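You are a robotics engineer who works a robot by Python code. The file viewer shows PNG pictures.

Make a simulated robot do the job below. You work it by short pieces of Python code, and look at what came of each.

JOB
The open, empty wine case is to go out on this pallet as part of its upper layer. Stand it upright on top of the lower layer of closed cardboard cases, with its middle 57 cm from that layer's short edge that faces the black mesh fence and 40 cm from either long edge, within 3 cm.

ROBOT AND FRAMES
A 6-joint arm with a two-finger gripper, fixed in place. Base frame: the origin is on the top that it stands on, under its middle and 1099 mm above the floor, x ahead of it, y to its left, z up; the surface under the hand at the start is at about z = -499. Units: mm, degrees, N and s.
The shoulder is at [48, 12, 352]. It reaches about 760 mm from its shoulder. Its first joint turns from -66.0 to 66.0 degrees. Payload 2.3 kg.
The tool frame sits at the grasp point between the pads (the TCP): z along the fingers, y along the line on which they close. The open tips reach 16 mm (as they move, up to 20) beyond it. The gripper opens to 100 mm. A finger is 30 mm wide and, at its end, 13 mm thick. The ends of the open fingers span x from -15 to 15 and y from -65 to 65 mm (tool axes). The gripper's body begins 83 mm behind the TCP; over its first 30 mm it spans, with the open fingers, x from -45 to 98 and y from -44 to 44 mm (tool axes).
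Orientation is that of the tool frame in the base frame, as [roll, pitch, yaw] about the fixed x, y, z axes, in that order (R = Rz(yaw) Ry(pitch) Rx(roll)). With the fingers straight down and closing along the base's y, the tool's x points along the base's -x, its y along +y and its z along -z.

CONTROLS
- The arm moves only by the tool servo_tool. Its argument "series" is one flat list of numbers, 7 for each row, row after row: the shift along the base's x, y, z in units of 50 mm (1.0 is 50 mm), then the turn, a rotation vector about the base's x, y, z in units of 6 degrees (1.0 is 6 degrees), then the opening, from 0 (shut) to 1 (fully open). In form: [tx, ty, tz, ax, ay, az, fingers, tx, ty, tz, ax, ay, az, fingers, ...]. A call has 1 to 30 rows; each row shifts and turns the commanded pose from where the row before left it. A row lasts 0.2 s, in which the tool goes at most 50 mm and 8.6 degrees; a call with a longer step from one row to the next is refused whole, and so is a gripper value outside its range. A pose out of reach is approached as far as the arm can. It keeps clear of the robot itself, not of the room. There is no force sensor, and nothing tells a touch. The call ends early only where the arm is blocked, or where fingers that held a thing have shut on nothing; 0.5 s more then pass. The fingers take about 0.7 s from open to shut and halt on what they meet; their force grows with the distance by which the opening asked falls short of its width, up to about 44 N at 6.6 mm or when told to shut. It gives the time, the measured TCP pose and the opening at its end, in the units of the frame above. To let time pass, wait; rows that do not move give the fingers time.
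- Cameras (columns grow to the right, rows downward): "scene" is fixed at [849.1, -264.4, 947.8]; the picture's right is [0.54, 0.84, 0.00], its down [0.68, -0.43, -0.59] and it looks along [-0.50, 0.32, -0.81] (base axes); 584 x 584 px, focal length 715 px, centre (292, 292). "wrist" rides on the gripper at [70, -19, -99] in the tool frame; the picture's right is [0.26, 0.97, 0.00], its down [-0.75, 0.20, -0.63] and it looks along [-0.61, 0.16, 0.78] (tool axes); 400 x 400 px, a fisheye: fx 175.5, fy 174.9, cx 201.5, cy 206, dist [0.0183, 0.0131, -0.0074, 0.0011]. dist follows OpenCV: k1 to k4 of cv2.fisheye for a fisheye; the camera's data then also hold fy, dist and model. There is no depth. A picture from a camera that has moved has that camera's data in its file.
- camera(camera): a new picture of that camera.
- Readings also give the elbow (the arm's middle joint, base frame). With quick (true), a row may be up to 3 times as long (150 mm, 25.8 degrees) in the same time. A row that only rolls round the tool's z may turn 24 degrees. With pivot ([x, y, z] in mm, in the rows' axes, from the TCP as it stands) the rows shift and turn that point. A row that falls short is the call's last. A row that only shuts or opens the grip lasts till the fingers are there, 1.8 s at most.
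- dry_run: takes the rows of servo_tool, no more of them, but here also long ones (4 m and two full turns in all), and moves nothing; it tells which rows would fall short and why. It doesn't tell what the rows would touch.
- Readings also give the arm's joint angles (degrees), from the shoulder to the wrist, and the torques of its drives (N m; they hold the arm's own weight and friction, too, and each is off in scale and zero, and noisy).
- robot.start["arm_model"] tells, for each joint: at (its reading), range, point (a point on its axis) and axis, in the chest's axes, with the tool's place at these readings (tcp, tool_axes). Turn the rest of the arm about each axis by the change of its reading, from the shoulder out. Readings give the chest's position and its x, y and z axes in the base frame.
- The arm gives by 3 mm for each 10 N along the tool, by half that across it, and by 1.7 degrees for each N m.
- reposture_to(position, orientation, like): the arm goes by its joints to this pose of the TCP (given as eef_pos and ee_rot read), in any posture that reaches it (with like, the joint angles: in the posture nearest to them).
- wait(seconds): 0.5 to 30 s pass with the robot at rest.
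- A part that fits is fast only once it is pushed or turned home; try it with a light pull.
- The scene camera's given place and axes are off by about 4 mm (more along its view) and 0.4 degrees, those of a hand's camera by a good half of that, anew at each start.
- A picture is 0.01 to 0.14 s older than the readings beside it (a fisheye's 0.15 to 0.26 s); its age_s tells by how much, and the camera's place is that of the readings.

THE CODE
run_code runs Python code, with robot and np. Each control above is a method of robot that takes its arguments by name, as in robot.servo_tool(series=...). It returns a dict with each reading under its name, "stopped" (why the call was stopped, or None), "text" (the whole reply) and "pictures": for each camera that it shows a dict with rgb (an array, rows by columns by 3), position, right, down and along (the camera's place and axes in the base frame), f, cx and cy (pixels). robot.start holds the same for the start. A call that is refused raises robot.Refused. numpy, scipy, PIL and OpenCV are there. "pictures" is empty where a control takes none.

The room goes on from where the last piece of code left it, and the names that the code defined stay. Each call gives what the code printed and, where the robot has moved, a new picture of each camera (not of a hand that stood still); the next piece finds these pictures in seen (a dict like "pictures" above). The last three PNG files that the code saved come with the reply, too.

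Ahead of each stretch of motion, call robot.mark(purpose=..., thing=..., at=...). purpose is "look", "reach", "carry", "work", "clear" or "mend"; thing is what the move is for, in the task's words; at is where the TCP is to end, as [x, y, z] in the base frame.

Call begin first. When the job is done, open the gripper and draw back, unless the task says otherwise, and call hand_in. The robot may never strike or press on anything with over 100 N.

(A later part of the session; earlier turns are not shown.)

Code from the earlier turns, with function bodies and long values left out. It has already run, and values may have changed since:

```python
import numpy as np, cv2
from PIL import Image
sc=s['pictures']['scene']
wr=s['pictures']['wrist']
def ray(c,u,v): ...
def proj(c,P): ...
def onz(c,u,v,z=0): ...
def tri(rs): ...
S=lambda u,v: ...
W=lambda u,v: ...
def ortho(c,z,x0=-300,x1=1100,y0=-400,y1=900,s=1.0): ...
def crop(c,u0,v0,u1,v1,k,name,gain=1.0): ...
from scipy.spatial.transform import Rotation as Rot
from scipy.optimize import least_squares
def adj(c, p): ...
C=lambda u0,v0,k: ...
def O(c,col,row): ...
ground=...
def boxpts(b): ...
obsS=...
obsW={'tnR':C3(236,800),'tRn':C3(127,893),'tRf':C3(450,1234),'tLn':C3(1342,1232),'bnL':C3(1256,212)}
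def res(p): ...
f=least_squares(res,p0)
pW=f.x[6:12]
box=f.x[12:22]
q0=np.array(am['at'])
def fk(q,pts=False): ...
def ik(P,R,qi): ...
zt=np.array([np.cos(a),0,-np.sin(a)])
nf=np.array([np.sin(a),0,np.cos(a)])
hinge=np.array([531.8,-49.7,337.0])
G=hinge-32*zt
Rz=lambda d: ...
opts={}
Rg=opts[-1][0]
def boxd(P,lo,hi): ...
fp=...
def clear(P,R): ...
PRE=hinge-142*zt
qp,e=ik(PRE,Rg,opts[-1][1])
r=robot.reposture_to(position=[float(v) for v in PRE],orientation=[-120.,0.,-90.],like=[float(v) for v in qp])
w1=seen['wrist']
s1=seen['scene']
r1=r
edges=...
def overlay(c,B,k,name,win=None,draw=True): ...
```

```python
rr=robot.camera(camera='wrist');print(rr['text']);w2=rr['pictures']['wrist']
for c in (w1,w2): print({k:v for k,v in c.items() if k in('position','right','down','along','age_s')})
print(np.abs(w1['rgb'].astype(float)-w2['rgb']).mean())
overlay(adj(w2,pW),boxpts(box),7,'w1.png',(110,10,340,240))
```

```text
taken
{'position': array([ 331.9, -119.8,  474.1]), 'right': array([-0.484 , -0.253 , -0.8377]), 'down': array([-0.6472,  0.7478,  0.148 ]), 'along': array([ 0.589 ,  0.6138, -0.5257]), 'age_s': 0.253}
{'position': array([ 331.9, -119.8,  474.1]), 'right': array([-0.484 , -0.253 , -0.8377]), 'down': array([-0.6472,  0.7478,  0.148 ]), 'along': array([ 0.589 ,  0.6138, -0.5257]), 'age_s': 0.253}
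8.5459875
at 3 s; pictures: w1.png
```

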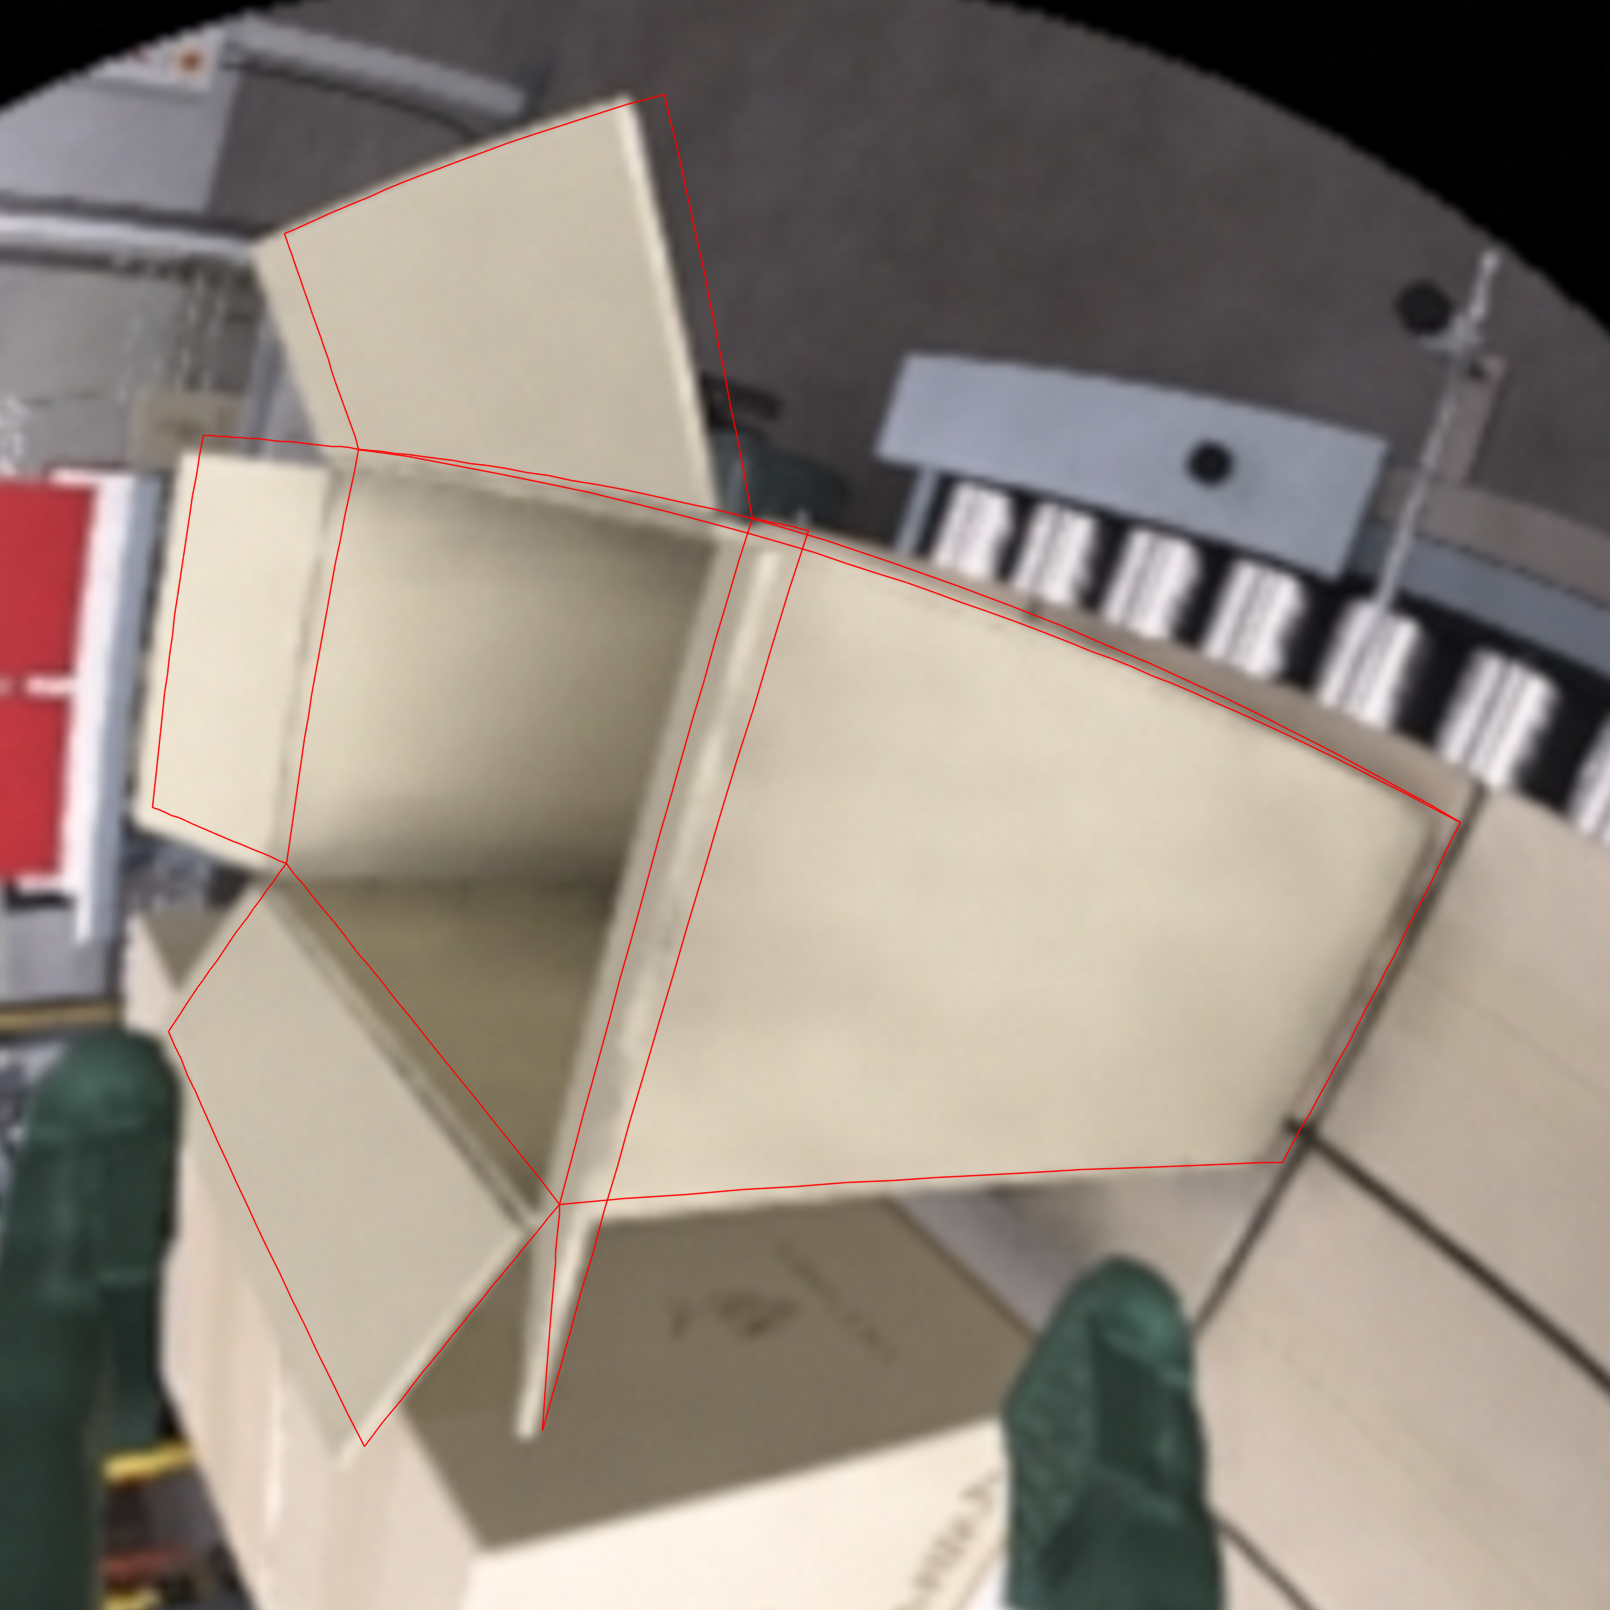

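```python
C4=C(110,10,7)
obsW2={'tnR':C4(768,550),'tnL':C4(526,1438),'tRn':C4(626,98),'tRf':C4(252,246),'tLn':C4(343,1468),'tfR':C4(183,452),'tfL':C4(137,822),'fR':C4(330,464),'fL':C4(267,876),'nR':C4(720,530),'nL':C4(535,1222),'bnR':C4(1432,820),'bnL':C4(1255,1166)}
cross=[(W(647,693),C4(1308,1132))]
def res2(p):
    a=adj(sc,p[:6]);w=adj(adj(wr,p[6:12]),p[22:28]);v=adj(adj(w2,p[6:12]),p[28:34]);B=boxpts(p[12:22]);r=[]
    r+=list(p[:6]/[3,3,5,.3,.3,.3]);r+=list(p[6:12]/[2,2,3,.25,.25,.25]);r+=list(p[22:34]/([.6]*3+[.2]*3+[.6]*3+[.2]*3))
    for k,uv in obsS.items(): r+=list((proj(a,B[k]+[0,0,1.])-uv)/(3.0 if k in('tLf','tfL') else 1.3))
    for k,uv in obsW.items(): r+=list((proj(w,B[k])-uv)/.7)
    for k,uv in obsW2.items(): r+=list((proj(v,B[k])-uv)/.7)
    for g,h in ground:
        r+=list((onz(a,*O(sc,*g),-2)-onz(w,*O(wr,*h),-2))[:2]/2.0)
    for g,h in cross: r+=list((onz(w,*g,-2)-onz(v,*h,-2))[:2]/2.0)
    return np.array(r)
f2=least_squares(res2,np.r_[f.x,np.zeros(12)]);np.set_printoptions(suppress=True,linewidth=150)
print(f2.x.round(2),f2.cost);print(np.sqrt(np.diag(np.linalg.inv(f2.jac.T@f2.jac))).round(2));print(f2.fun.round(1))
pS=f2.x[:6];pW=f2.x[6:12];box=f2.x[12:22];scA=adj(sc,pS);wrA=adj(adj(wr,pW),f2.x[22:28]);w2A=adj(adj(w2,pW),f2.x[28:34])
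for k,v in boxpts(box).items(): print(k,v.round(1))
for p in [(94,572),(1135,147),(1271,262),(249,829),(608,360),(1620,542),(445,1150)]:
    print(p,onz(scA,*S(*p),-1).round(1))
print('upper',tri([ray(scA,*S(1270,790)),ray(wrA,*W(790,1130)),ray(w2A,*C4(483,1555))]))
overlay(w2A,boxpts(box),7,'w1.png',(110,10,340,240))
# finger tips in the scene picture
k=8;im=np.array(Image.fromarray(s1['rgb']).resize((584*k,584*k),Image.BICUBIC))
R1=Rot.from_euler('xyz',r1['ee_rot'],degrees=True).as_matrix();T1=np.array(r1['eef_pos'])
for sg in(1,-1):
    Q=np.array([[-15,50*sg,16],[15,50*sg,16],[15,63*sg,16],[-15,63*sg,16]])@R1.T+T1
    cv2.polylines(im,[((proj(scA,Q)+.5)*k).astype(np.int32)],True,(255,0,0),1,cv2.LINE_AA)
Image.fromarray(im[120*k:280*k,150*k:310*k]).save('f.png')
```

```text
[  3.7   -1.03  -0.75   0.33   0.28  -0.06   1.81   0.29  -2.36   0.03   0.19   0.34 649.55 -47.22   0.09 234.68 155.12 337.97  80.24  28.72  29.99
  29.99  -0.12   0.09  -0.3   -0.06  -0.03  -0.09   0.28  -0.07   0.2    0.08   0.16   0.31] 31.781333022608166
[2.1  1.8  3.67 0.11 0.14 0.16 0.97 1.02 2.14 0.16 0.15 0.16 1.31 1.56 0.21 1.4  0.94 1.41 0.66 0.54 0.65 0.9  0.59 0.59 0.55 0.16 0.16 0.15 0.58
 0.59 0.56 0.17 0.16 0.15]
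[ 1.2 -0.3 -0.1  1.1  0.9 -0.2  0.9  0.1 -0.8  0.1  0.8  1.4 -0.2  0.2 -0.5 -0.3 -0.2 -0.5  0.5 -0.1  0.3  0.4  0.8  1.6 -0.4  0.3  0.7  0.4  0.2
 -0.6 -0.9 -1.  -0.5 -1.6  1.4  0.9  0.3  1.4 -0.1 -0.1 -0.8  0.1  1.1  0.5 -1.6 -0.5  1.   0.4  0.3  0.3 -0.3  0.3  1.1  0.6  0.8 -0.5 -0.8  1.7
 -0.2  1.6  1.2  0.2  0.3 -1.6 -0.4 -0.4 -0.6 -0.3  0.7 -0.3 -0.3  0.1 -0.6  0.1  0.2 -1.1  1.1  0.3  1.7 -0.5 -0.8 -0.  -0.4  0.1  0.6  0.3  0.1
 -0.4 -0.7 -0.8  1.3 -0.2  0.8  0.4  1.   1.8  0.1 -1.  -1.1  0.   1.3  0.8]
nR [ 532.3 -125.   338. ]
nL [532.1  30.2 338. ]
fL [766.8  30.5 338. ]
fR [ 767.  -124.6  338. ]
tnR [ 462.  -123.6  376.5]
tnL [461.7  28.5 376.5]
tRn [ 532.4 -194.5  378.1]
tRf [ 767.1 -194.1  378.1]
tLn [532.   99.6 378.1]
tLf [766.6 100.  378.1]
tfR [ 837.4 -123.   376.5]
tfL [837.1  29.1 376.5]
bnL [530.6  31.6   0. ]
bnR [ 530.8 -126.5    0. ]
bfL [768.3  32.    0. ]
bfR [ 768.5 -126.1    0. ]
inL [533.6  28.7   4. ]
(94, 572) [-200.  -152.7   -1. ]
(1135, 147) [-206.6  653.7   -1. ]
(1271, 262) [-46.7 653.   -1. ]
(249, 829) [  39.4 -151.7   -1. ]
(608, 360) [-204.9  209.6   -1. ]
(1620, 542) [288.6 661.   -1. ]
(445, 1150) [ 284.4 -149.7   -1. ]
upper (array([514.9, 129.3, 341. ]), [0.3, 0.6, 0.5])
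at 3 s; pictures: w1.png, f.png
```

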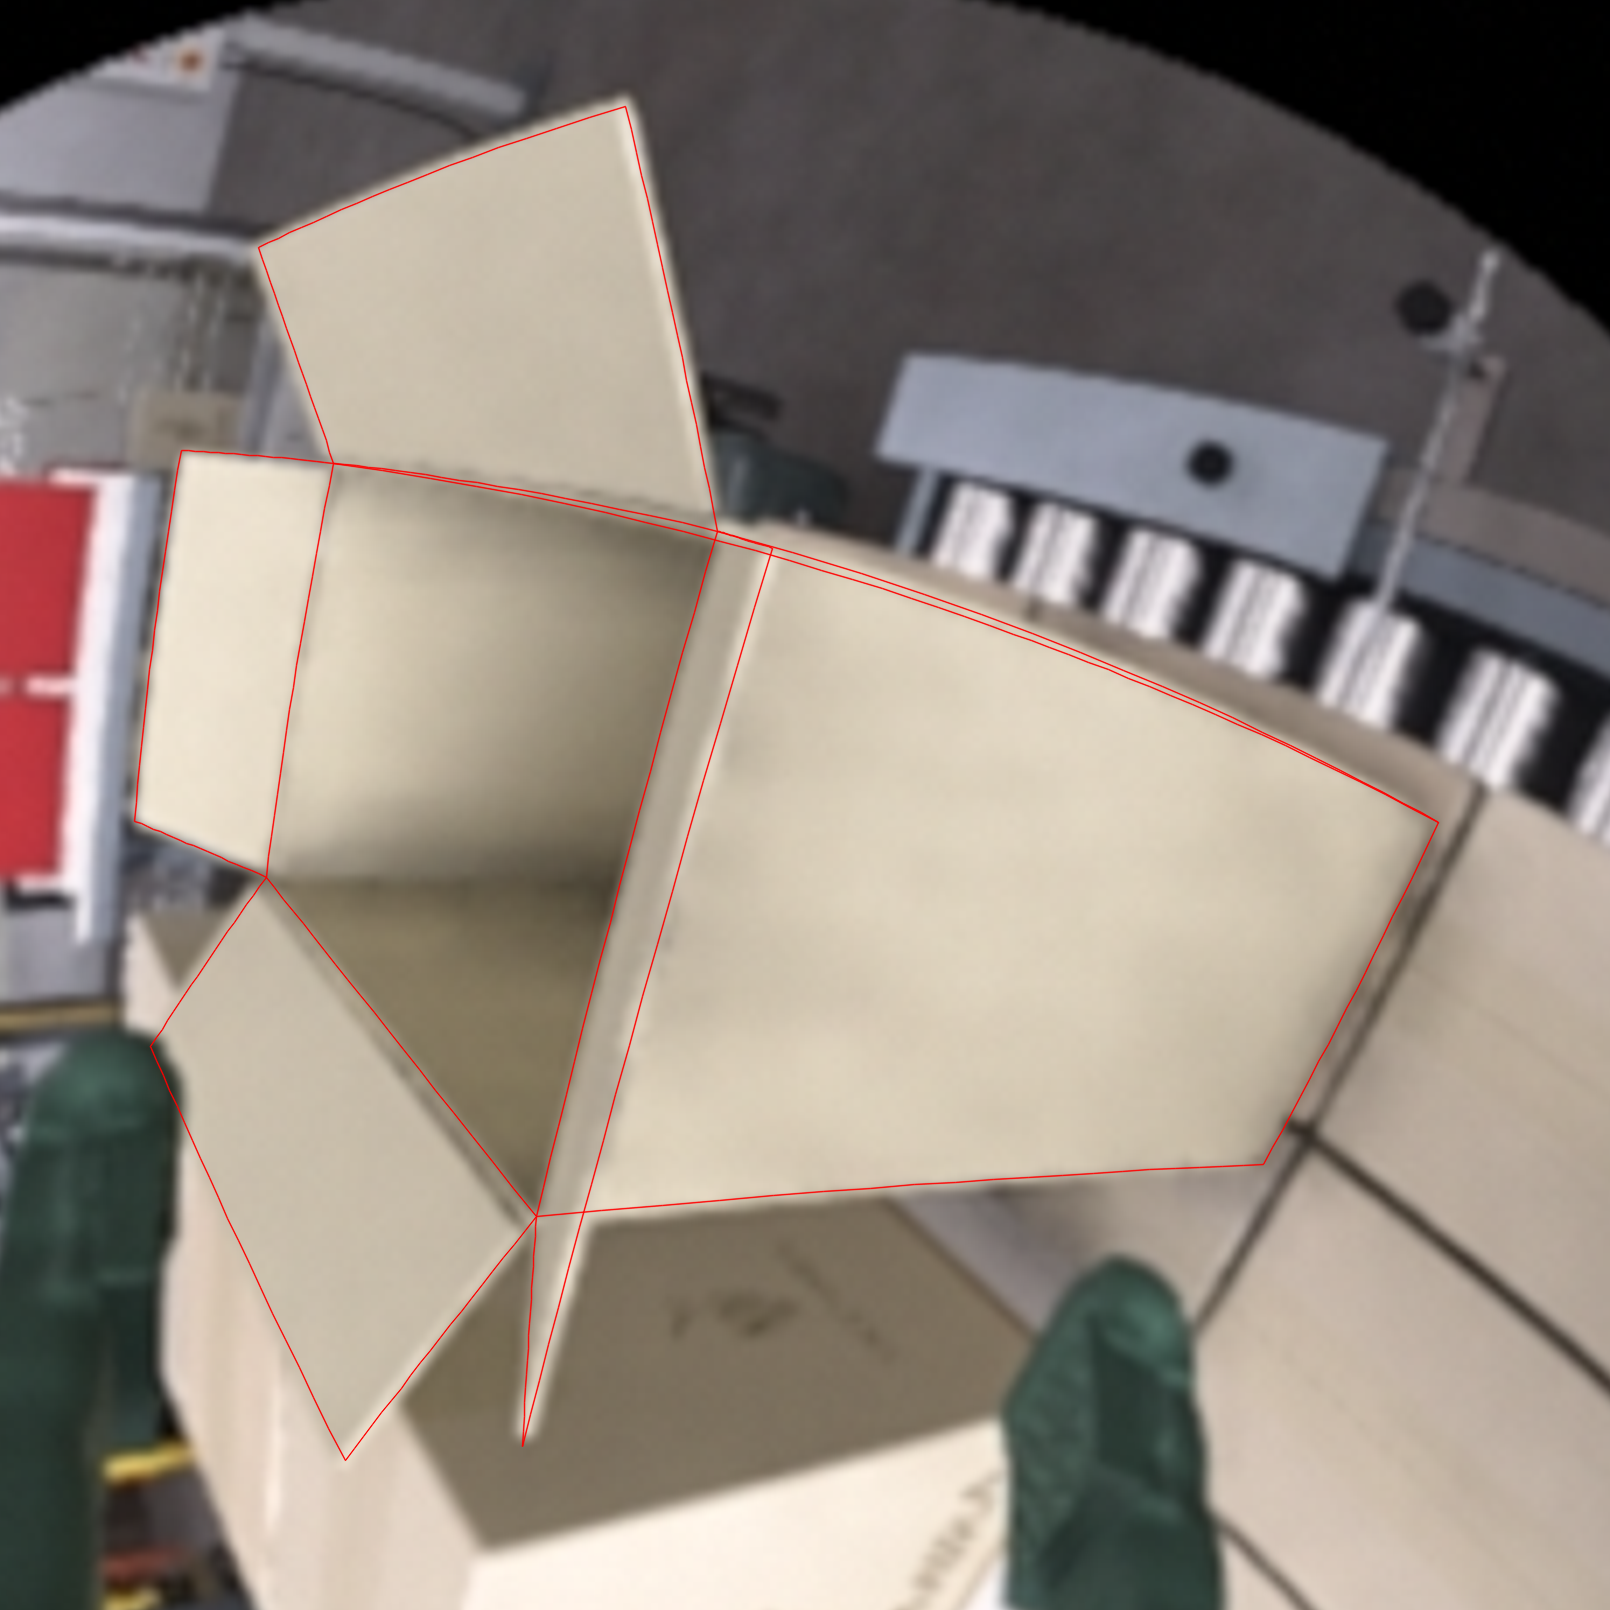

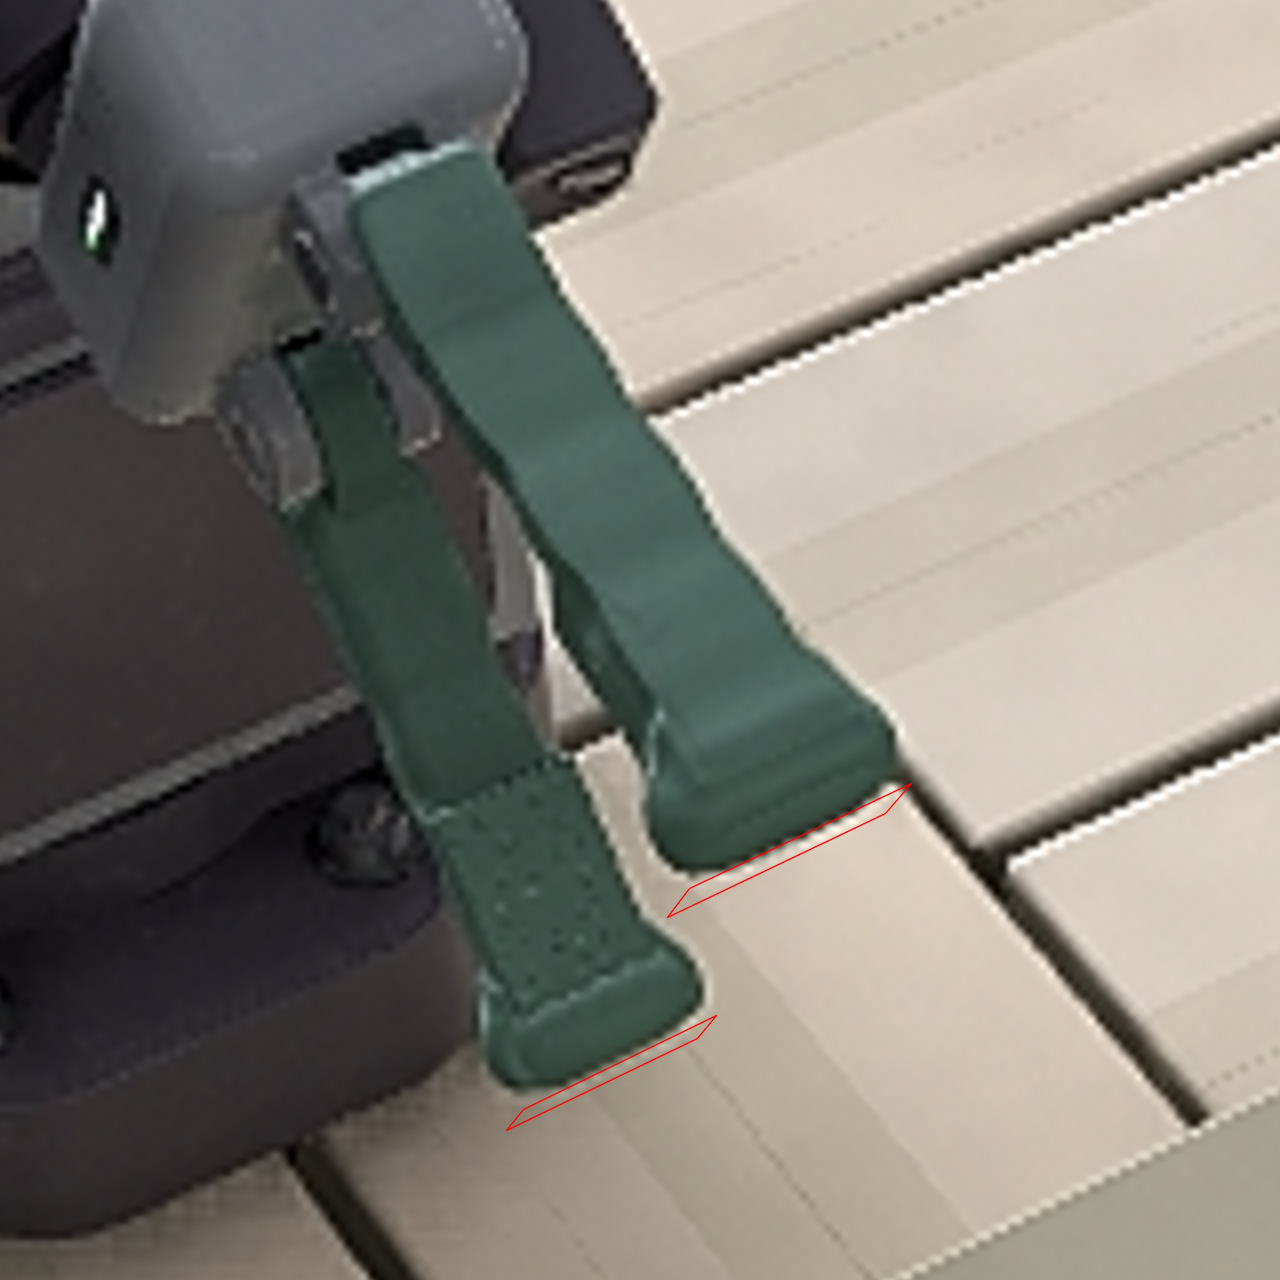

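```python
def rows(P0,R0,poses):
    out=[]
    for P,R,g in poses:
        out+=list((P-P0)/50)+list(np.degrees(Rot.from_matrix(R@R0.T).as_rotvec())/6)+[g];P0,R0=P,R
    return [float(v) for v in out]
def pose(r): return np.array(r['eef_pos']),Rot.from_euler('xyz',r['ee_rot'],degrees=True).as_matrix()
sm=lambda u:u*u*(3-2*u)
hinge=np.array([532.,-47.5,337.]);G=hinge-31*zt;print(G)
n=7
ps=[(PRE+(G-PRE)*sm((i+1)/n),Rg,1-0.72*(i+1)/n) for i in range(n)]+[(G,Rg,0.0)]
ser=rows(PRE,Rg,ps)
d=robot.dry_run(series=ser);print(d['text'])
```

```text
[505.15321248 -47.5        352.5       ]
every row is in reach
at 3 s; pictures: scene, wrist
```

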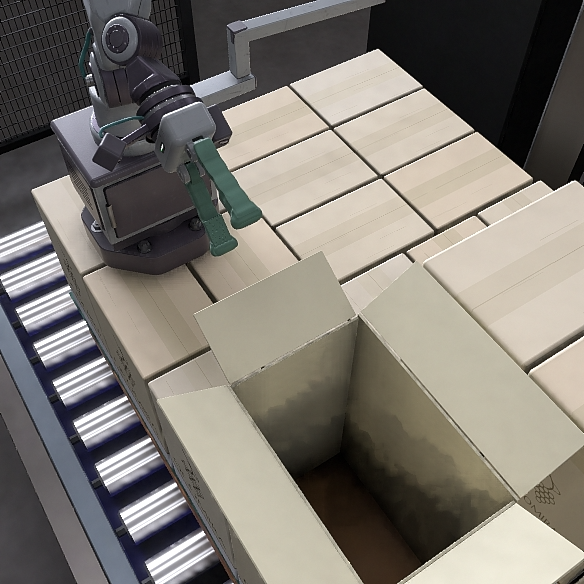

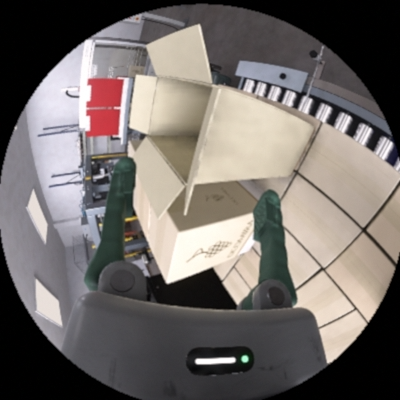

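```python
robot.mark(purpose='reach',thing='open, empty wine case',at=[float(v) for v in G.round(1)])
r=robot.servo_tool(series=ser);print(r['text']);rG=r
```

```text
time: 5.3
eef_pos: [504.0, -47.8, 353.6]
ee_rot: [-120.1, 0.0, -89.8]
width: 2.9
joint angles: [8.5, 14.8, 0.0, 126.3, -20.6, -22.0, -75.1]
joint torques: [-0.3, -6.3, -0.12, -3.32, 0.0, -0.97, 0.01]
elbow: [148.1, -21.1, 632.0]
joints allow a turn about the tool's z of: [250.0, -90.0]
chest position: [0.1, -0.6, 351.7]
chest axes: [[1.0, 0.0, 0.0], [0.0, 1.0, 0.0], [0.0, 0.0, 1.0]]
at 5 s; pictures: scene, wrist
```

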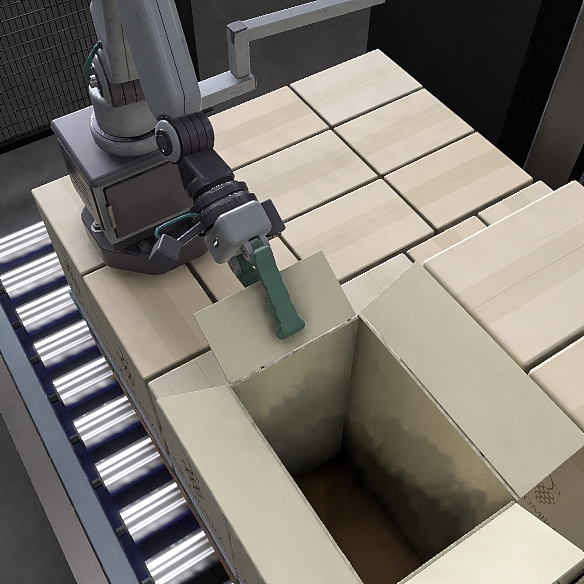

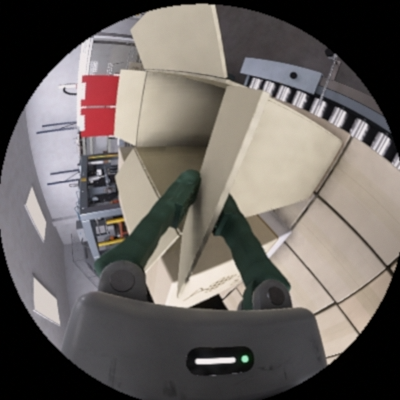

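```python
wG=seen['wrist'];sG=seen['scene']
cen=np.array([649.5,-47.3,0]);goal=np.array([369,249,0.])
PL=goal+Rz(90)@(G-cen);print(PL)
robot.mark(purpose='carry',thing='open, empty wine case',at=[float(v) for v in PL.round(1)])
n=5;UP=G+[0,0,45]
r=robot.servo_tool(series=rows(G,Rg,[(G+(UP-G)*sm((i+1)/n),Rg,0) for i in range(n)]));print(r['text']);rU=r
```

```text
[369.2        104.65321248 352.5       ]
time: 6.8
eef_pos: [504.7, -47.5, 397.8]
ee_rot: [-119.8, -0.1, -89.9]
width: 2.9
joint angles: [8.5, 9.0, 0.0, 121.6, -35.7, -12.9, -59.3]
joint torques: [-0.38, -6.99, -0.11, -5.04, -0.06, -1.43, 0.02]
elbow: [118.2, -16.6, 639.6]
joints allow a turn about the tool's z of: [230.0, -110.0]
chest position: [0.1, -0.6, 351.7]
chest axes: [[1.0, 0.0, 0.0], [0.0, 1.0, 0.0], [0.0, 0.0, 1.0]]
at 7 s; pictures: scene, wrist
```

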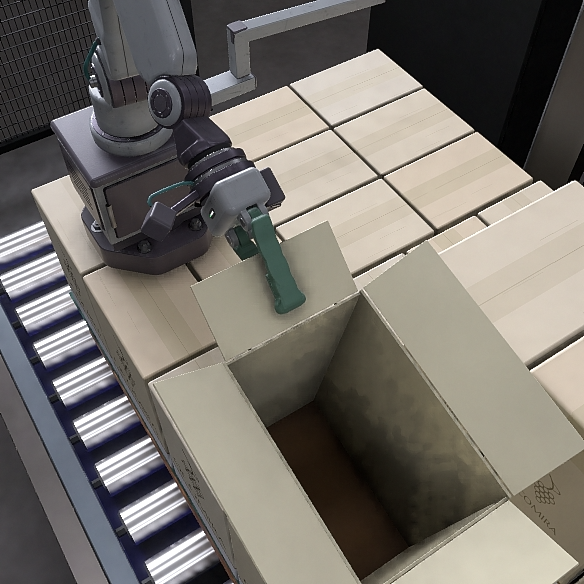

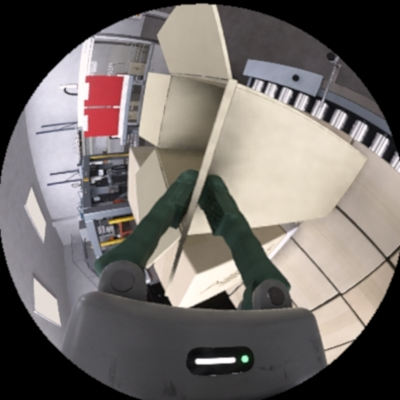

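```python
wU=robot.camera(camera='wrist')['pictures']['wrist'];sU=robot.camera(camera='scene')['pictures']['scene']
crop(wG,80,0,380,320,5,'a.png',1.2)
crop(wU,80,0,380,320,5,'b.png',1.2)
crop(sU,134,184,584,584,4,'c.png')
```

```text
at 7 s; pictures: a.png, b.png, c.png
```

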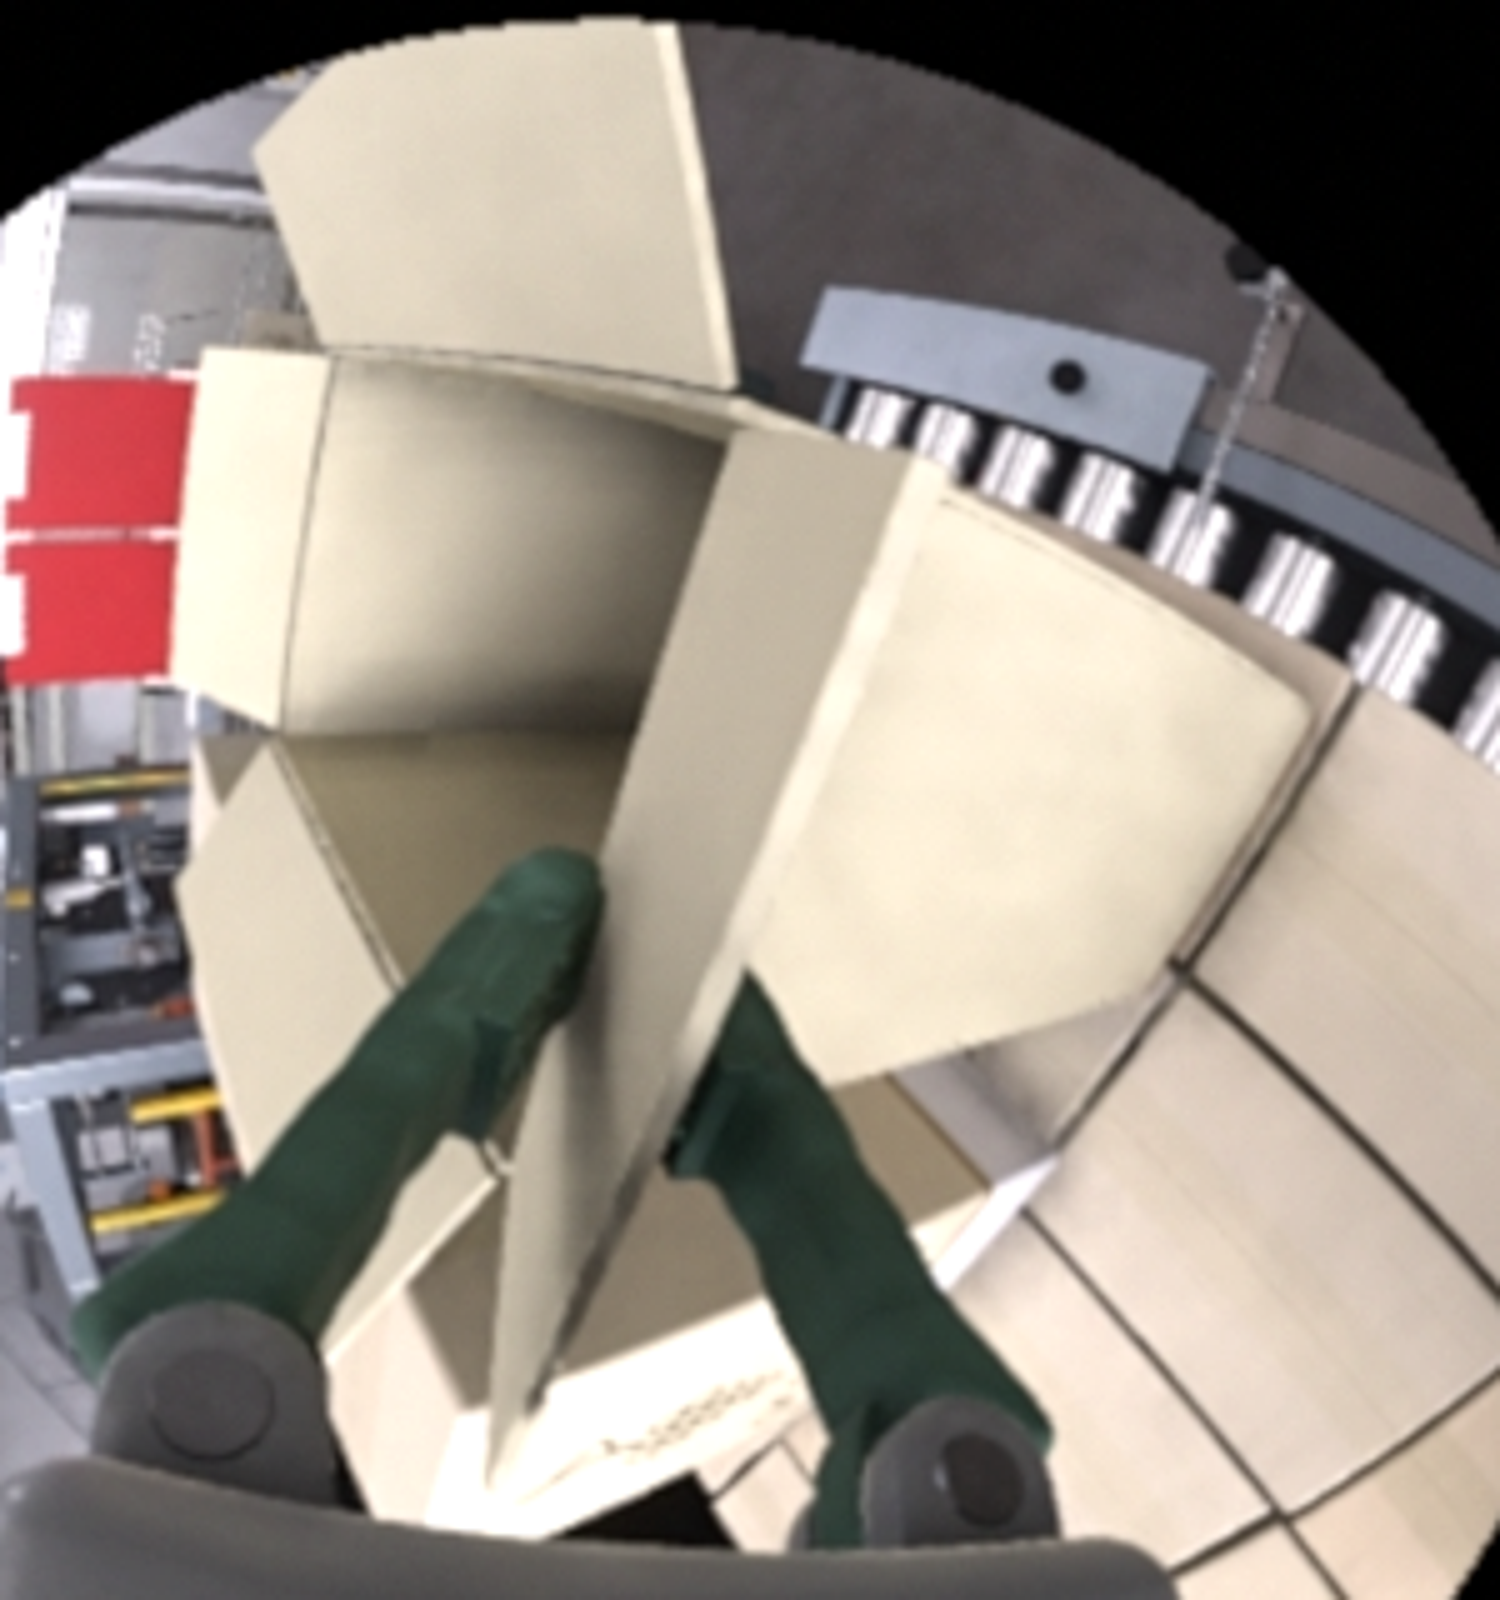

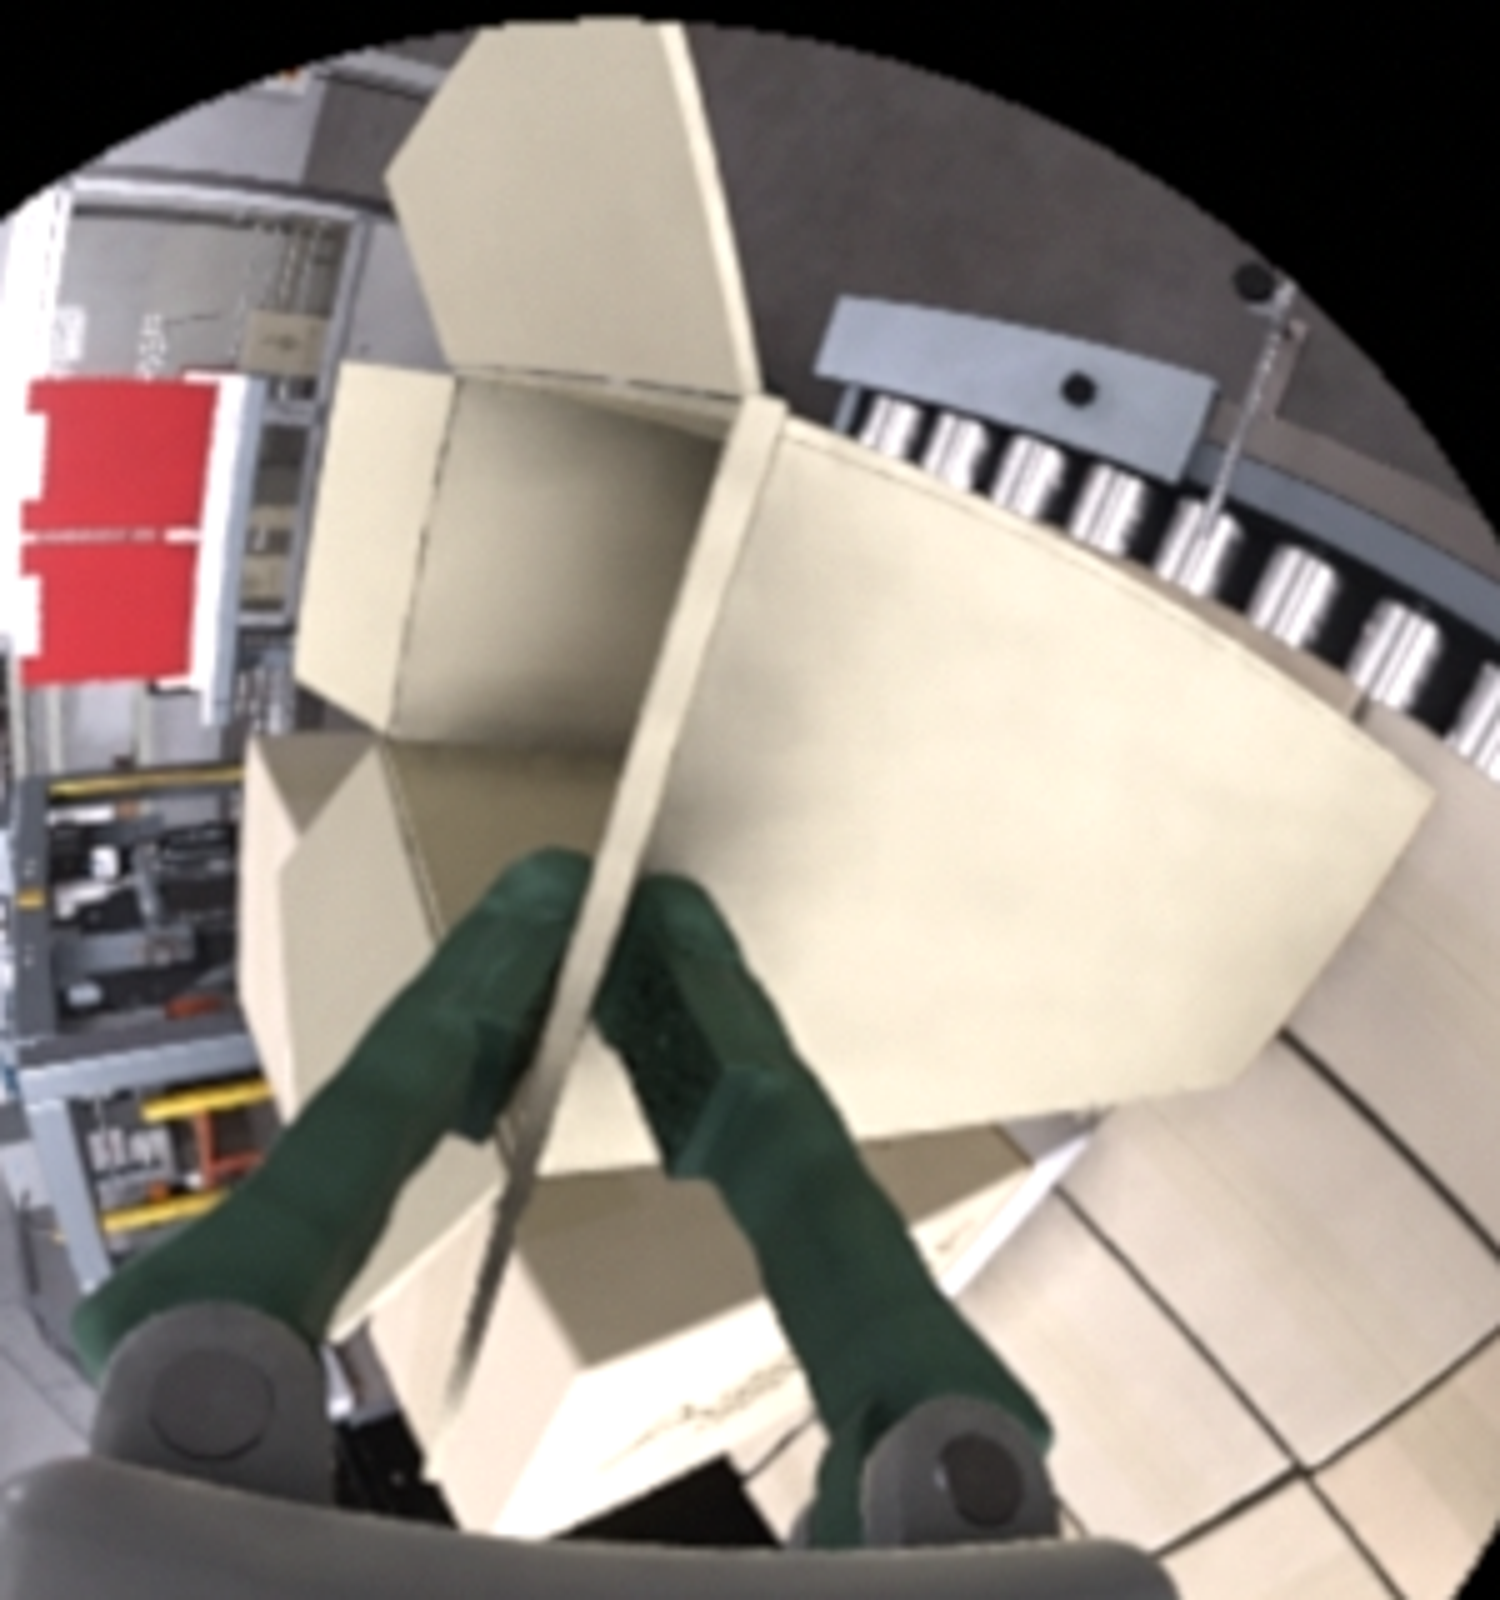

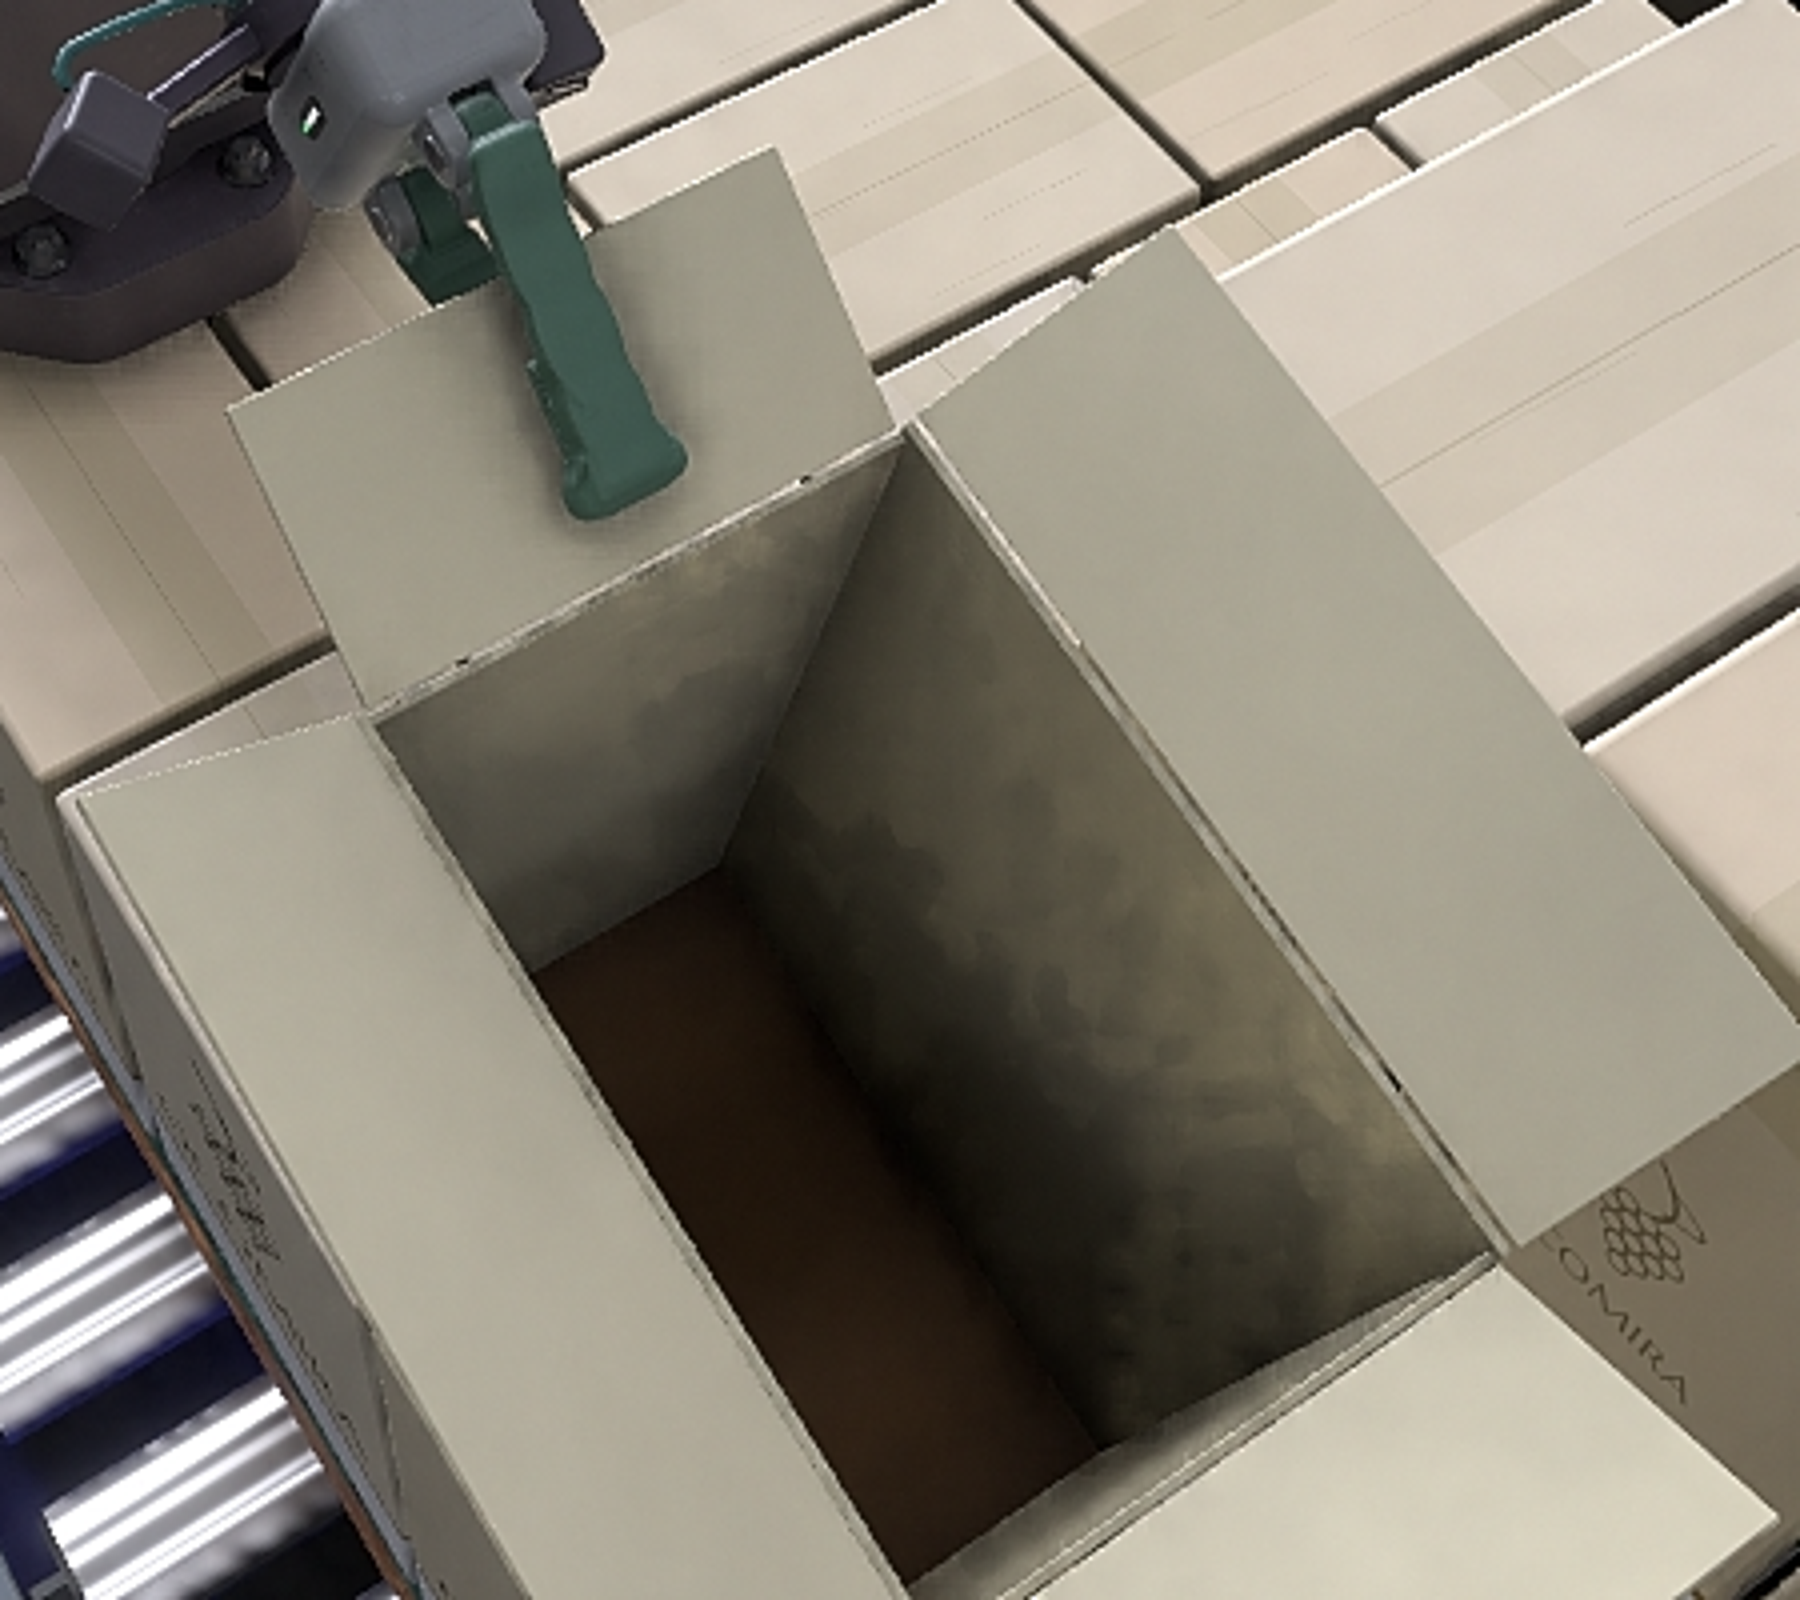

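```python
Cb=C(80,0,5);Cc=C(134,184,4)
def local(fa=None):
    b=box.copy();b[:3]=0;B=boxpts(b)
    if fa is not None:
        b[7]=fa;B2=boxpts(b);B['tnR']=B2['tnR'];B['tnL']=B2['tnL']
    B['ifL']=np.array([b[3]/2-1.5,b[4]/2-1.5,4]);return B
def fitpose(views,p0):
    def r(p):
        B=local(p[6]);R=Rot.from_euler('xyz',p[3:6],degrees=True).as_matrix();o=[(p[6]-29)/20]
        for c,obs in views:
            for k,uv in obs.items(): o+=list(proj(c,R@B[k]+p[:3])-uv)
        return np.array(o)
    f=least_squares(r,p0);p=f.x;R=Rot.from_euler('xyz',p[3:6],degrees=True).as_matrix()
    return p,{k:R@v+p[:3] for k,v in local(p[6]).items()},np.sqrt(np.mean(f.fun**2))
oS={'tnR':Cc(227,408),'tnL':Cc(775,147),'nR':Cc(370,712),'nL':Cc(906,424),'tRn':Cc(76,798),'tLn':Cc(1172,225),'fL':Cc(1503,1257),'tfL':Cc(1780,1517),'inL':Cc(720,864),'ifL':Cc(1100,1450)}
oW={'tRf':Cb(385,178),'tfR':Cb(343,364),'tfL':Cb(295,678),'fR':Cb(455,372),'fL':Cb(385,735),'tLf':Cb(279,875),'tLn':Cb(332,1342),'bnR':Cb(1437,793),'bnL':Cb(1228,1083),'tnR':Cb(764,398),'tnL':Cb(430,1478)}
pU,BU,e=fitpose([(scA,oS),(adj(wU,pW),oW)],[600,-47,20,0,12,0,29]);print(pU.round(1),e)
for k,v in BU.items(): print(k,v.round(1))
print(fitpose([(scA,oS)],pU)[0].round(1),fitpose([(adj(wU,pW),oW)],pU)[0].round(1))
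TU,RU=pose(rU)
for nm,uv,x in [('up pad back near',(520,1030),10),('up pad back far',(485,1142),-10),('lo pad back near',(727,1072),10),('lo pad back far',(672,1175),-10)]:
    o,d=ray(adj(wU,pW),*Cb(*uv));o=RU.T@(o-TU);d=RU.T@d;print(nm,(o+d*(x-o[0])/d[0]).round(1))
```

```text
[581.8 -48.9  26.5  -0.2  11.   -0.4  27.9] 1.8687041579619366
nR [ 530.5 -124.9  380.9]
nL [531.5  30.2 380.4]
fL [761.8  28.7 335.7]
fR [ 760.9 -126.4  336.2]
tnR [ 468.  -122.9  431.2]
tnL [468.9  29.2 430.7]
tRn [ 537.8 -194.3  420.5]
tRf [ 768.1 -195.9  375.8]
tLn [539.5  99.8 419.5]
tLf [769.9  98.2 374.8]
tfR [ 837.3 -125.3  360.7]
tfL [838.2  26.8 360.2]
bnL [465.6  30.9  48.9]
bnR [ 464.7 -127.2   49.4]
bfL [699.   29.4   3.6]
bfR [ 698.  -128.7    4.1]
inL [469.3  27.9  52.2]
ifL [696.8  26.4   8.1]
[576.8 -46.7  22.4   0.   11.5  -0.1  29.2] [589.4 -48.4  26.8  -0.1  10.3  -0.5  27.1]
up pad back near [ 10.  -12.1 -25.6]
up pad back far [-10.  -12.9 -24.3]
lo pad back near [ 10.   11.9 -25.8]
lo pad back far [-10.   11.7 -24.3]
at 7 s; pictures: none, as the robot has not moved
```

```python
Ry=lambda d:Rot.from_euler('y',d,degrees=True).as_matrix()
tipL=G+14*zt-cen   # pinch line in the case's frame
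def toolpose(c,yaw,pit=15.5):
    R=Rz(yaw)@Ry(-pit)@Rg
    return np.array(c,float)+Rz(yaw)@tipL-14*R[:,2],R
def bez(P,u):
    P=np.array(P,float)
    while len(P)>1: P=P[:-1]*(1-u)+P[1:]*u
    return P[0]
per=np.array([[x,y,100] for x in np.linspace(-119,119,25) for y in(-79,79)]+[[x,y,100] for y in np.linspace(-79,79,17) for x in(-119,119)])
def evalpath(ctrl,n=20,pit=15.5):
    q=np.array(rU['joint angles'])
    for u in np.linspace(0,1,n):
        v=bez(ctrl,u);P,R=toolpose(v[:3],v[3],pit);q,e=ik(P,R,q)
        Q=per@Rz(v[3]).T+v[:3]
        print(v.round(0),P.round(0),q.round(0),round(e,1),'clr',boxd(Q,[511,124,0],[1000,365,341]).min().round(0))
ctrl=[[649.5,-47.3,48,0],[520,-70,50,15],[380,-60,50,60],[362,90,50,90],[369,249,30,90]]
evalpath(ctrl)
```

```text
[650. -47.  48.   0.] [504. -48. 397.] [  9.  13.   0. 133. -13. -41. -82.] 0.0 clr 92.0
[622. -51.  48.   4.] [477. -61. 397.] [ 15.  10.   0. 137. -26. -45. -76.] 0.0 clr 89.0
[595. -54.  49.   8.] [451. -75. 398.] [ 23.   8.   0. 140. -41. -49. -69.] 0.0 clr 83.0
[568. -55.  49.  13.] [426. -89. 398.] [ 31.   7.   0. 141. -56. -55. -63.] 0.0 clr 75.0
[542. -54.  49.  19.] [ 404. -102.  398.] [ 39.   8.   0. 140. -70. -61. -59.] 0.0 clr 65.0
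[517. -51.  49.  25.] [ 385. -113.  398.] [ 45.  10.   0. 137. -82. -67. -56.] 0.0 clr 53.0
[494. -45.  49.  32.] [ 370. -122.  398.] [ 50.  12.   0. 133. -91. -73. -54.] 0.0 clr 40.0
[472. -37.  49.  38.] [ 358. -127.  398.] [ 52.  15.   0. 128. -99. -79. -52.] 0.0 clr 25.0
[453. -26.  49.  45.] [ 349. -129.  398.] [  53.   18.    0.  123. -105.  -84.  -52.] 0.0 clr 28.0
[435. -13.  49.  51.] [ 344. -126.  398.] [  53.   21.    0.  119. -110.  -88.  -51.] 0.0 clr 35.0
[419.   4.  48.  57.] [ 341. -120.  397.] [  52.   23.    0.  115. -114.  -92.  -51.] 0.0 clr 32.0
[406.  22.  48.  64.] [ 341. -108.  397.] [  50.   25.    0.  112. -117.  -94.  -51.] 0.0 clr 19.0
[394.  44.  47.  69.] [342. -92. 396.] [  47.   26.    0.  110. -119.  -96.  -51.] 0.0 clr 1.0
[385.  68.  46.  74.] [346. -73. 395.] [  43.   27.    0.  109. -120.  -97.  -51.] 0.0 clr 18.0
[378.  94.  44.  79.] [350. -49. 393.] [  39.   28.    0.  108. -120.  -98.  -52.] 0.0 clr 32.0
[373. 122.  42.  83.] [354. -23. 391.] [  35.   28.    0.  108. -120.  -97.  -52.] 0.0 clr 44.0
[370. 152.  40.  86.] [359.   6. 389.] [  30.   28.    0.  109. -119.  -96.  -52.] 0.0 clr 54.0
[368. 183.  37.  88.] [363.  38. 386.] [  25.   28.    0.  110. -117.  -94.  -52.] 0.0 clr 60.0
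[368. 216.  34.  90.] [367.  70. 383.] [  20.   28.    0.  112. -114.  -92.  -52.] 0.0 clr 63.0
[369. 249.  30.  90.] [369. 103. 379.] [  16.   27.    0.  113. -111.  -88.  -52.] 0.0 clr 63.0
at 7 s; pictures: none, as the robot has not moved
```

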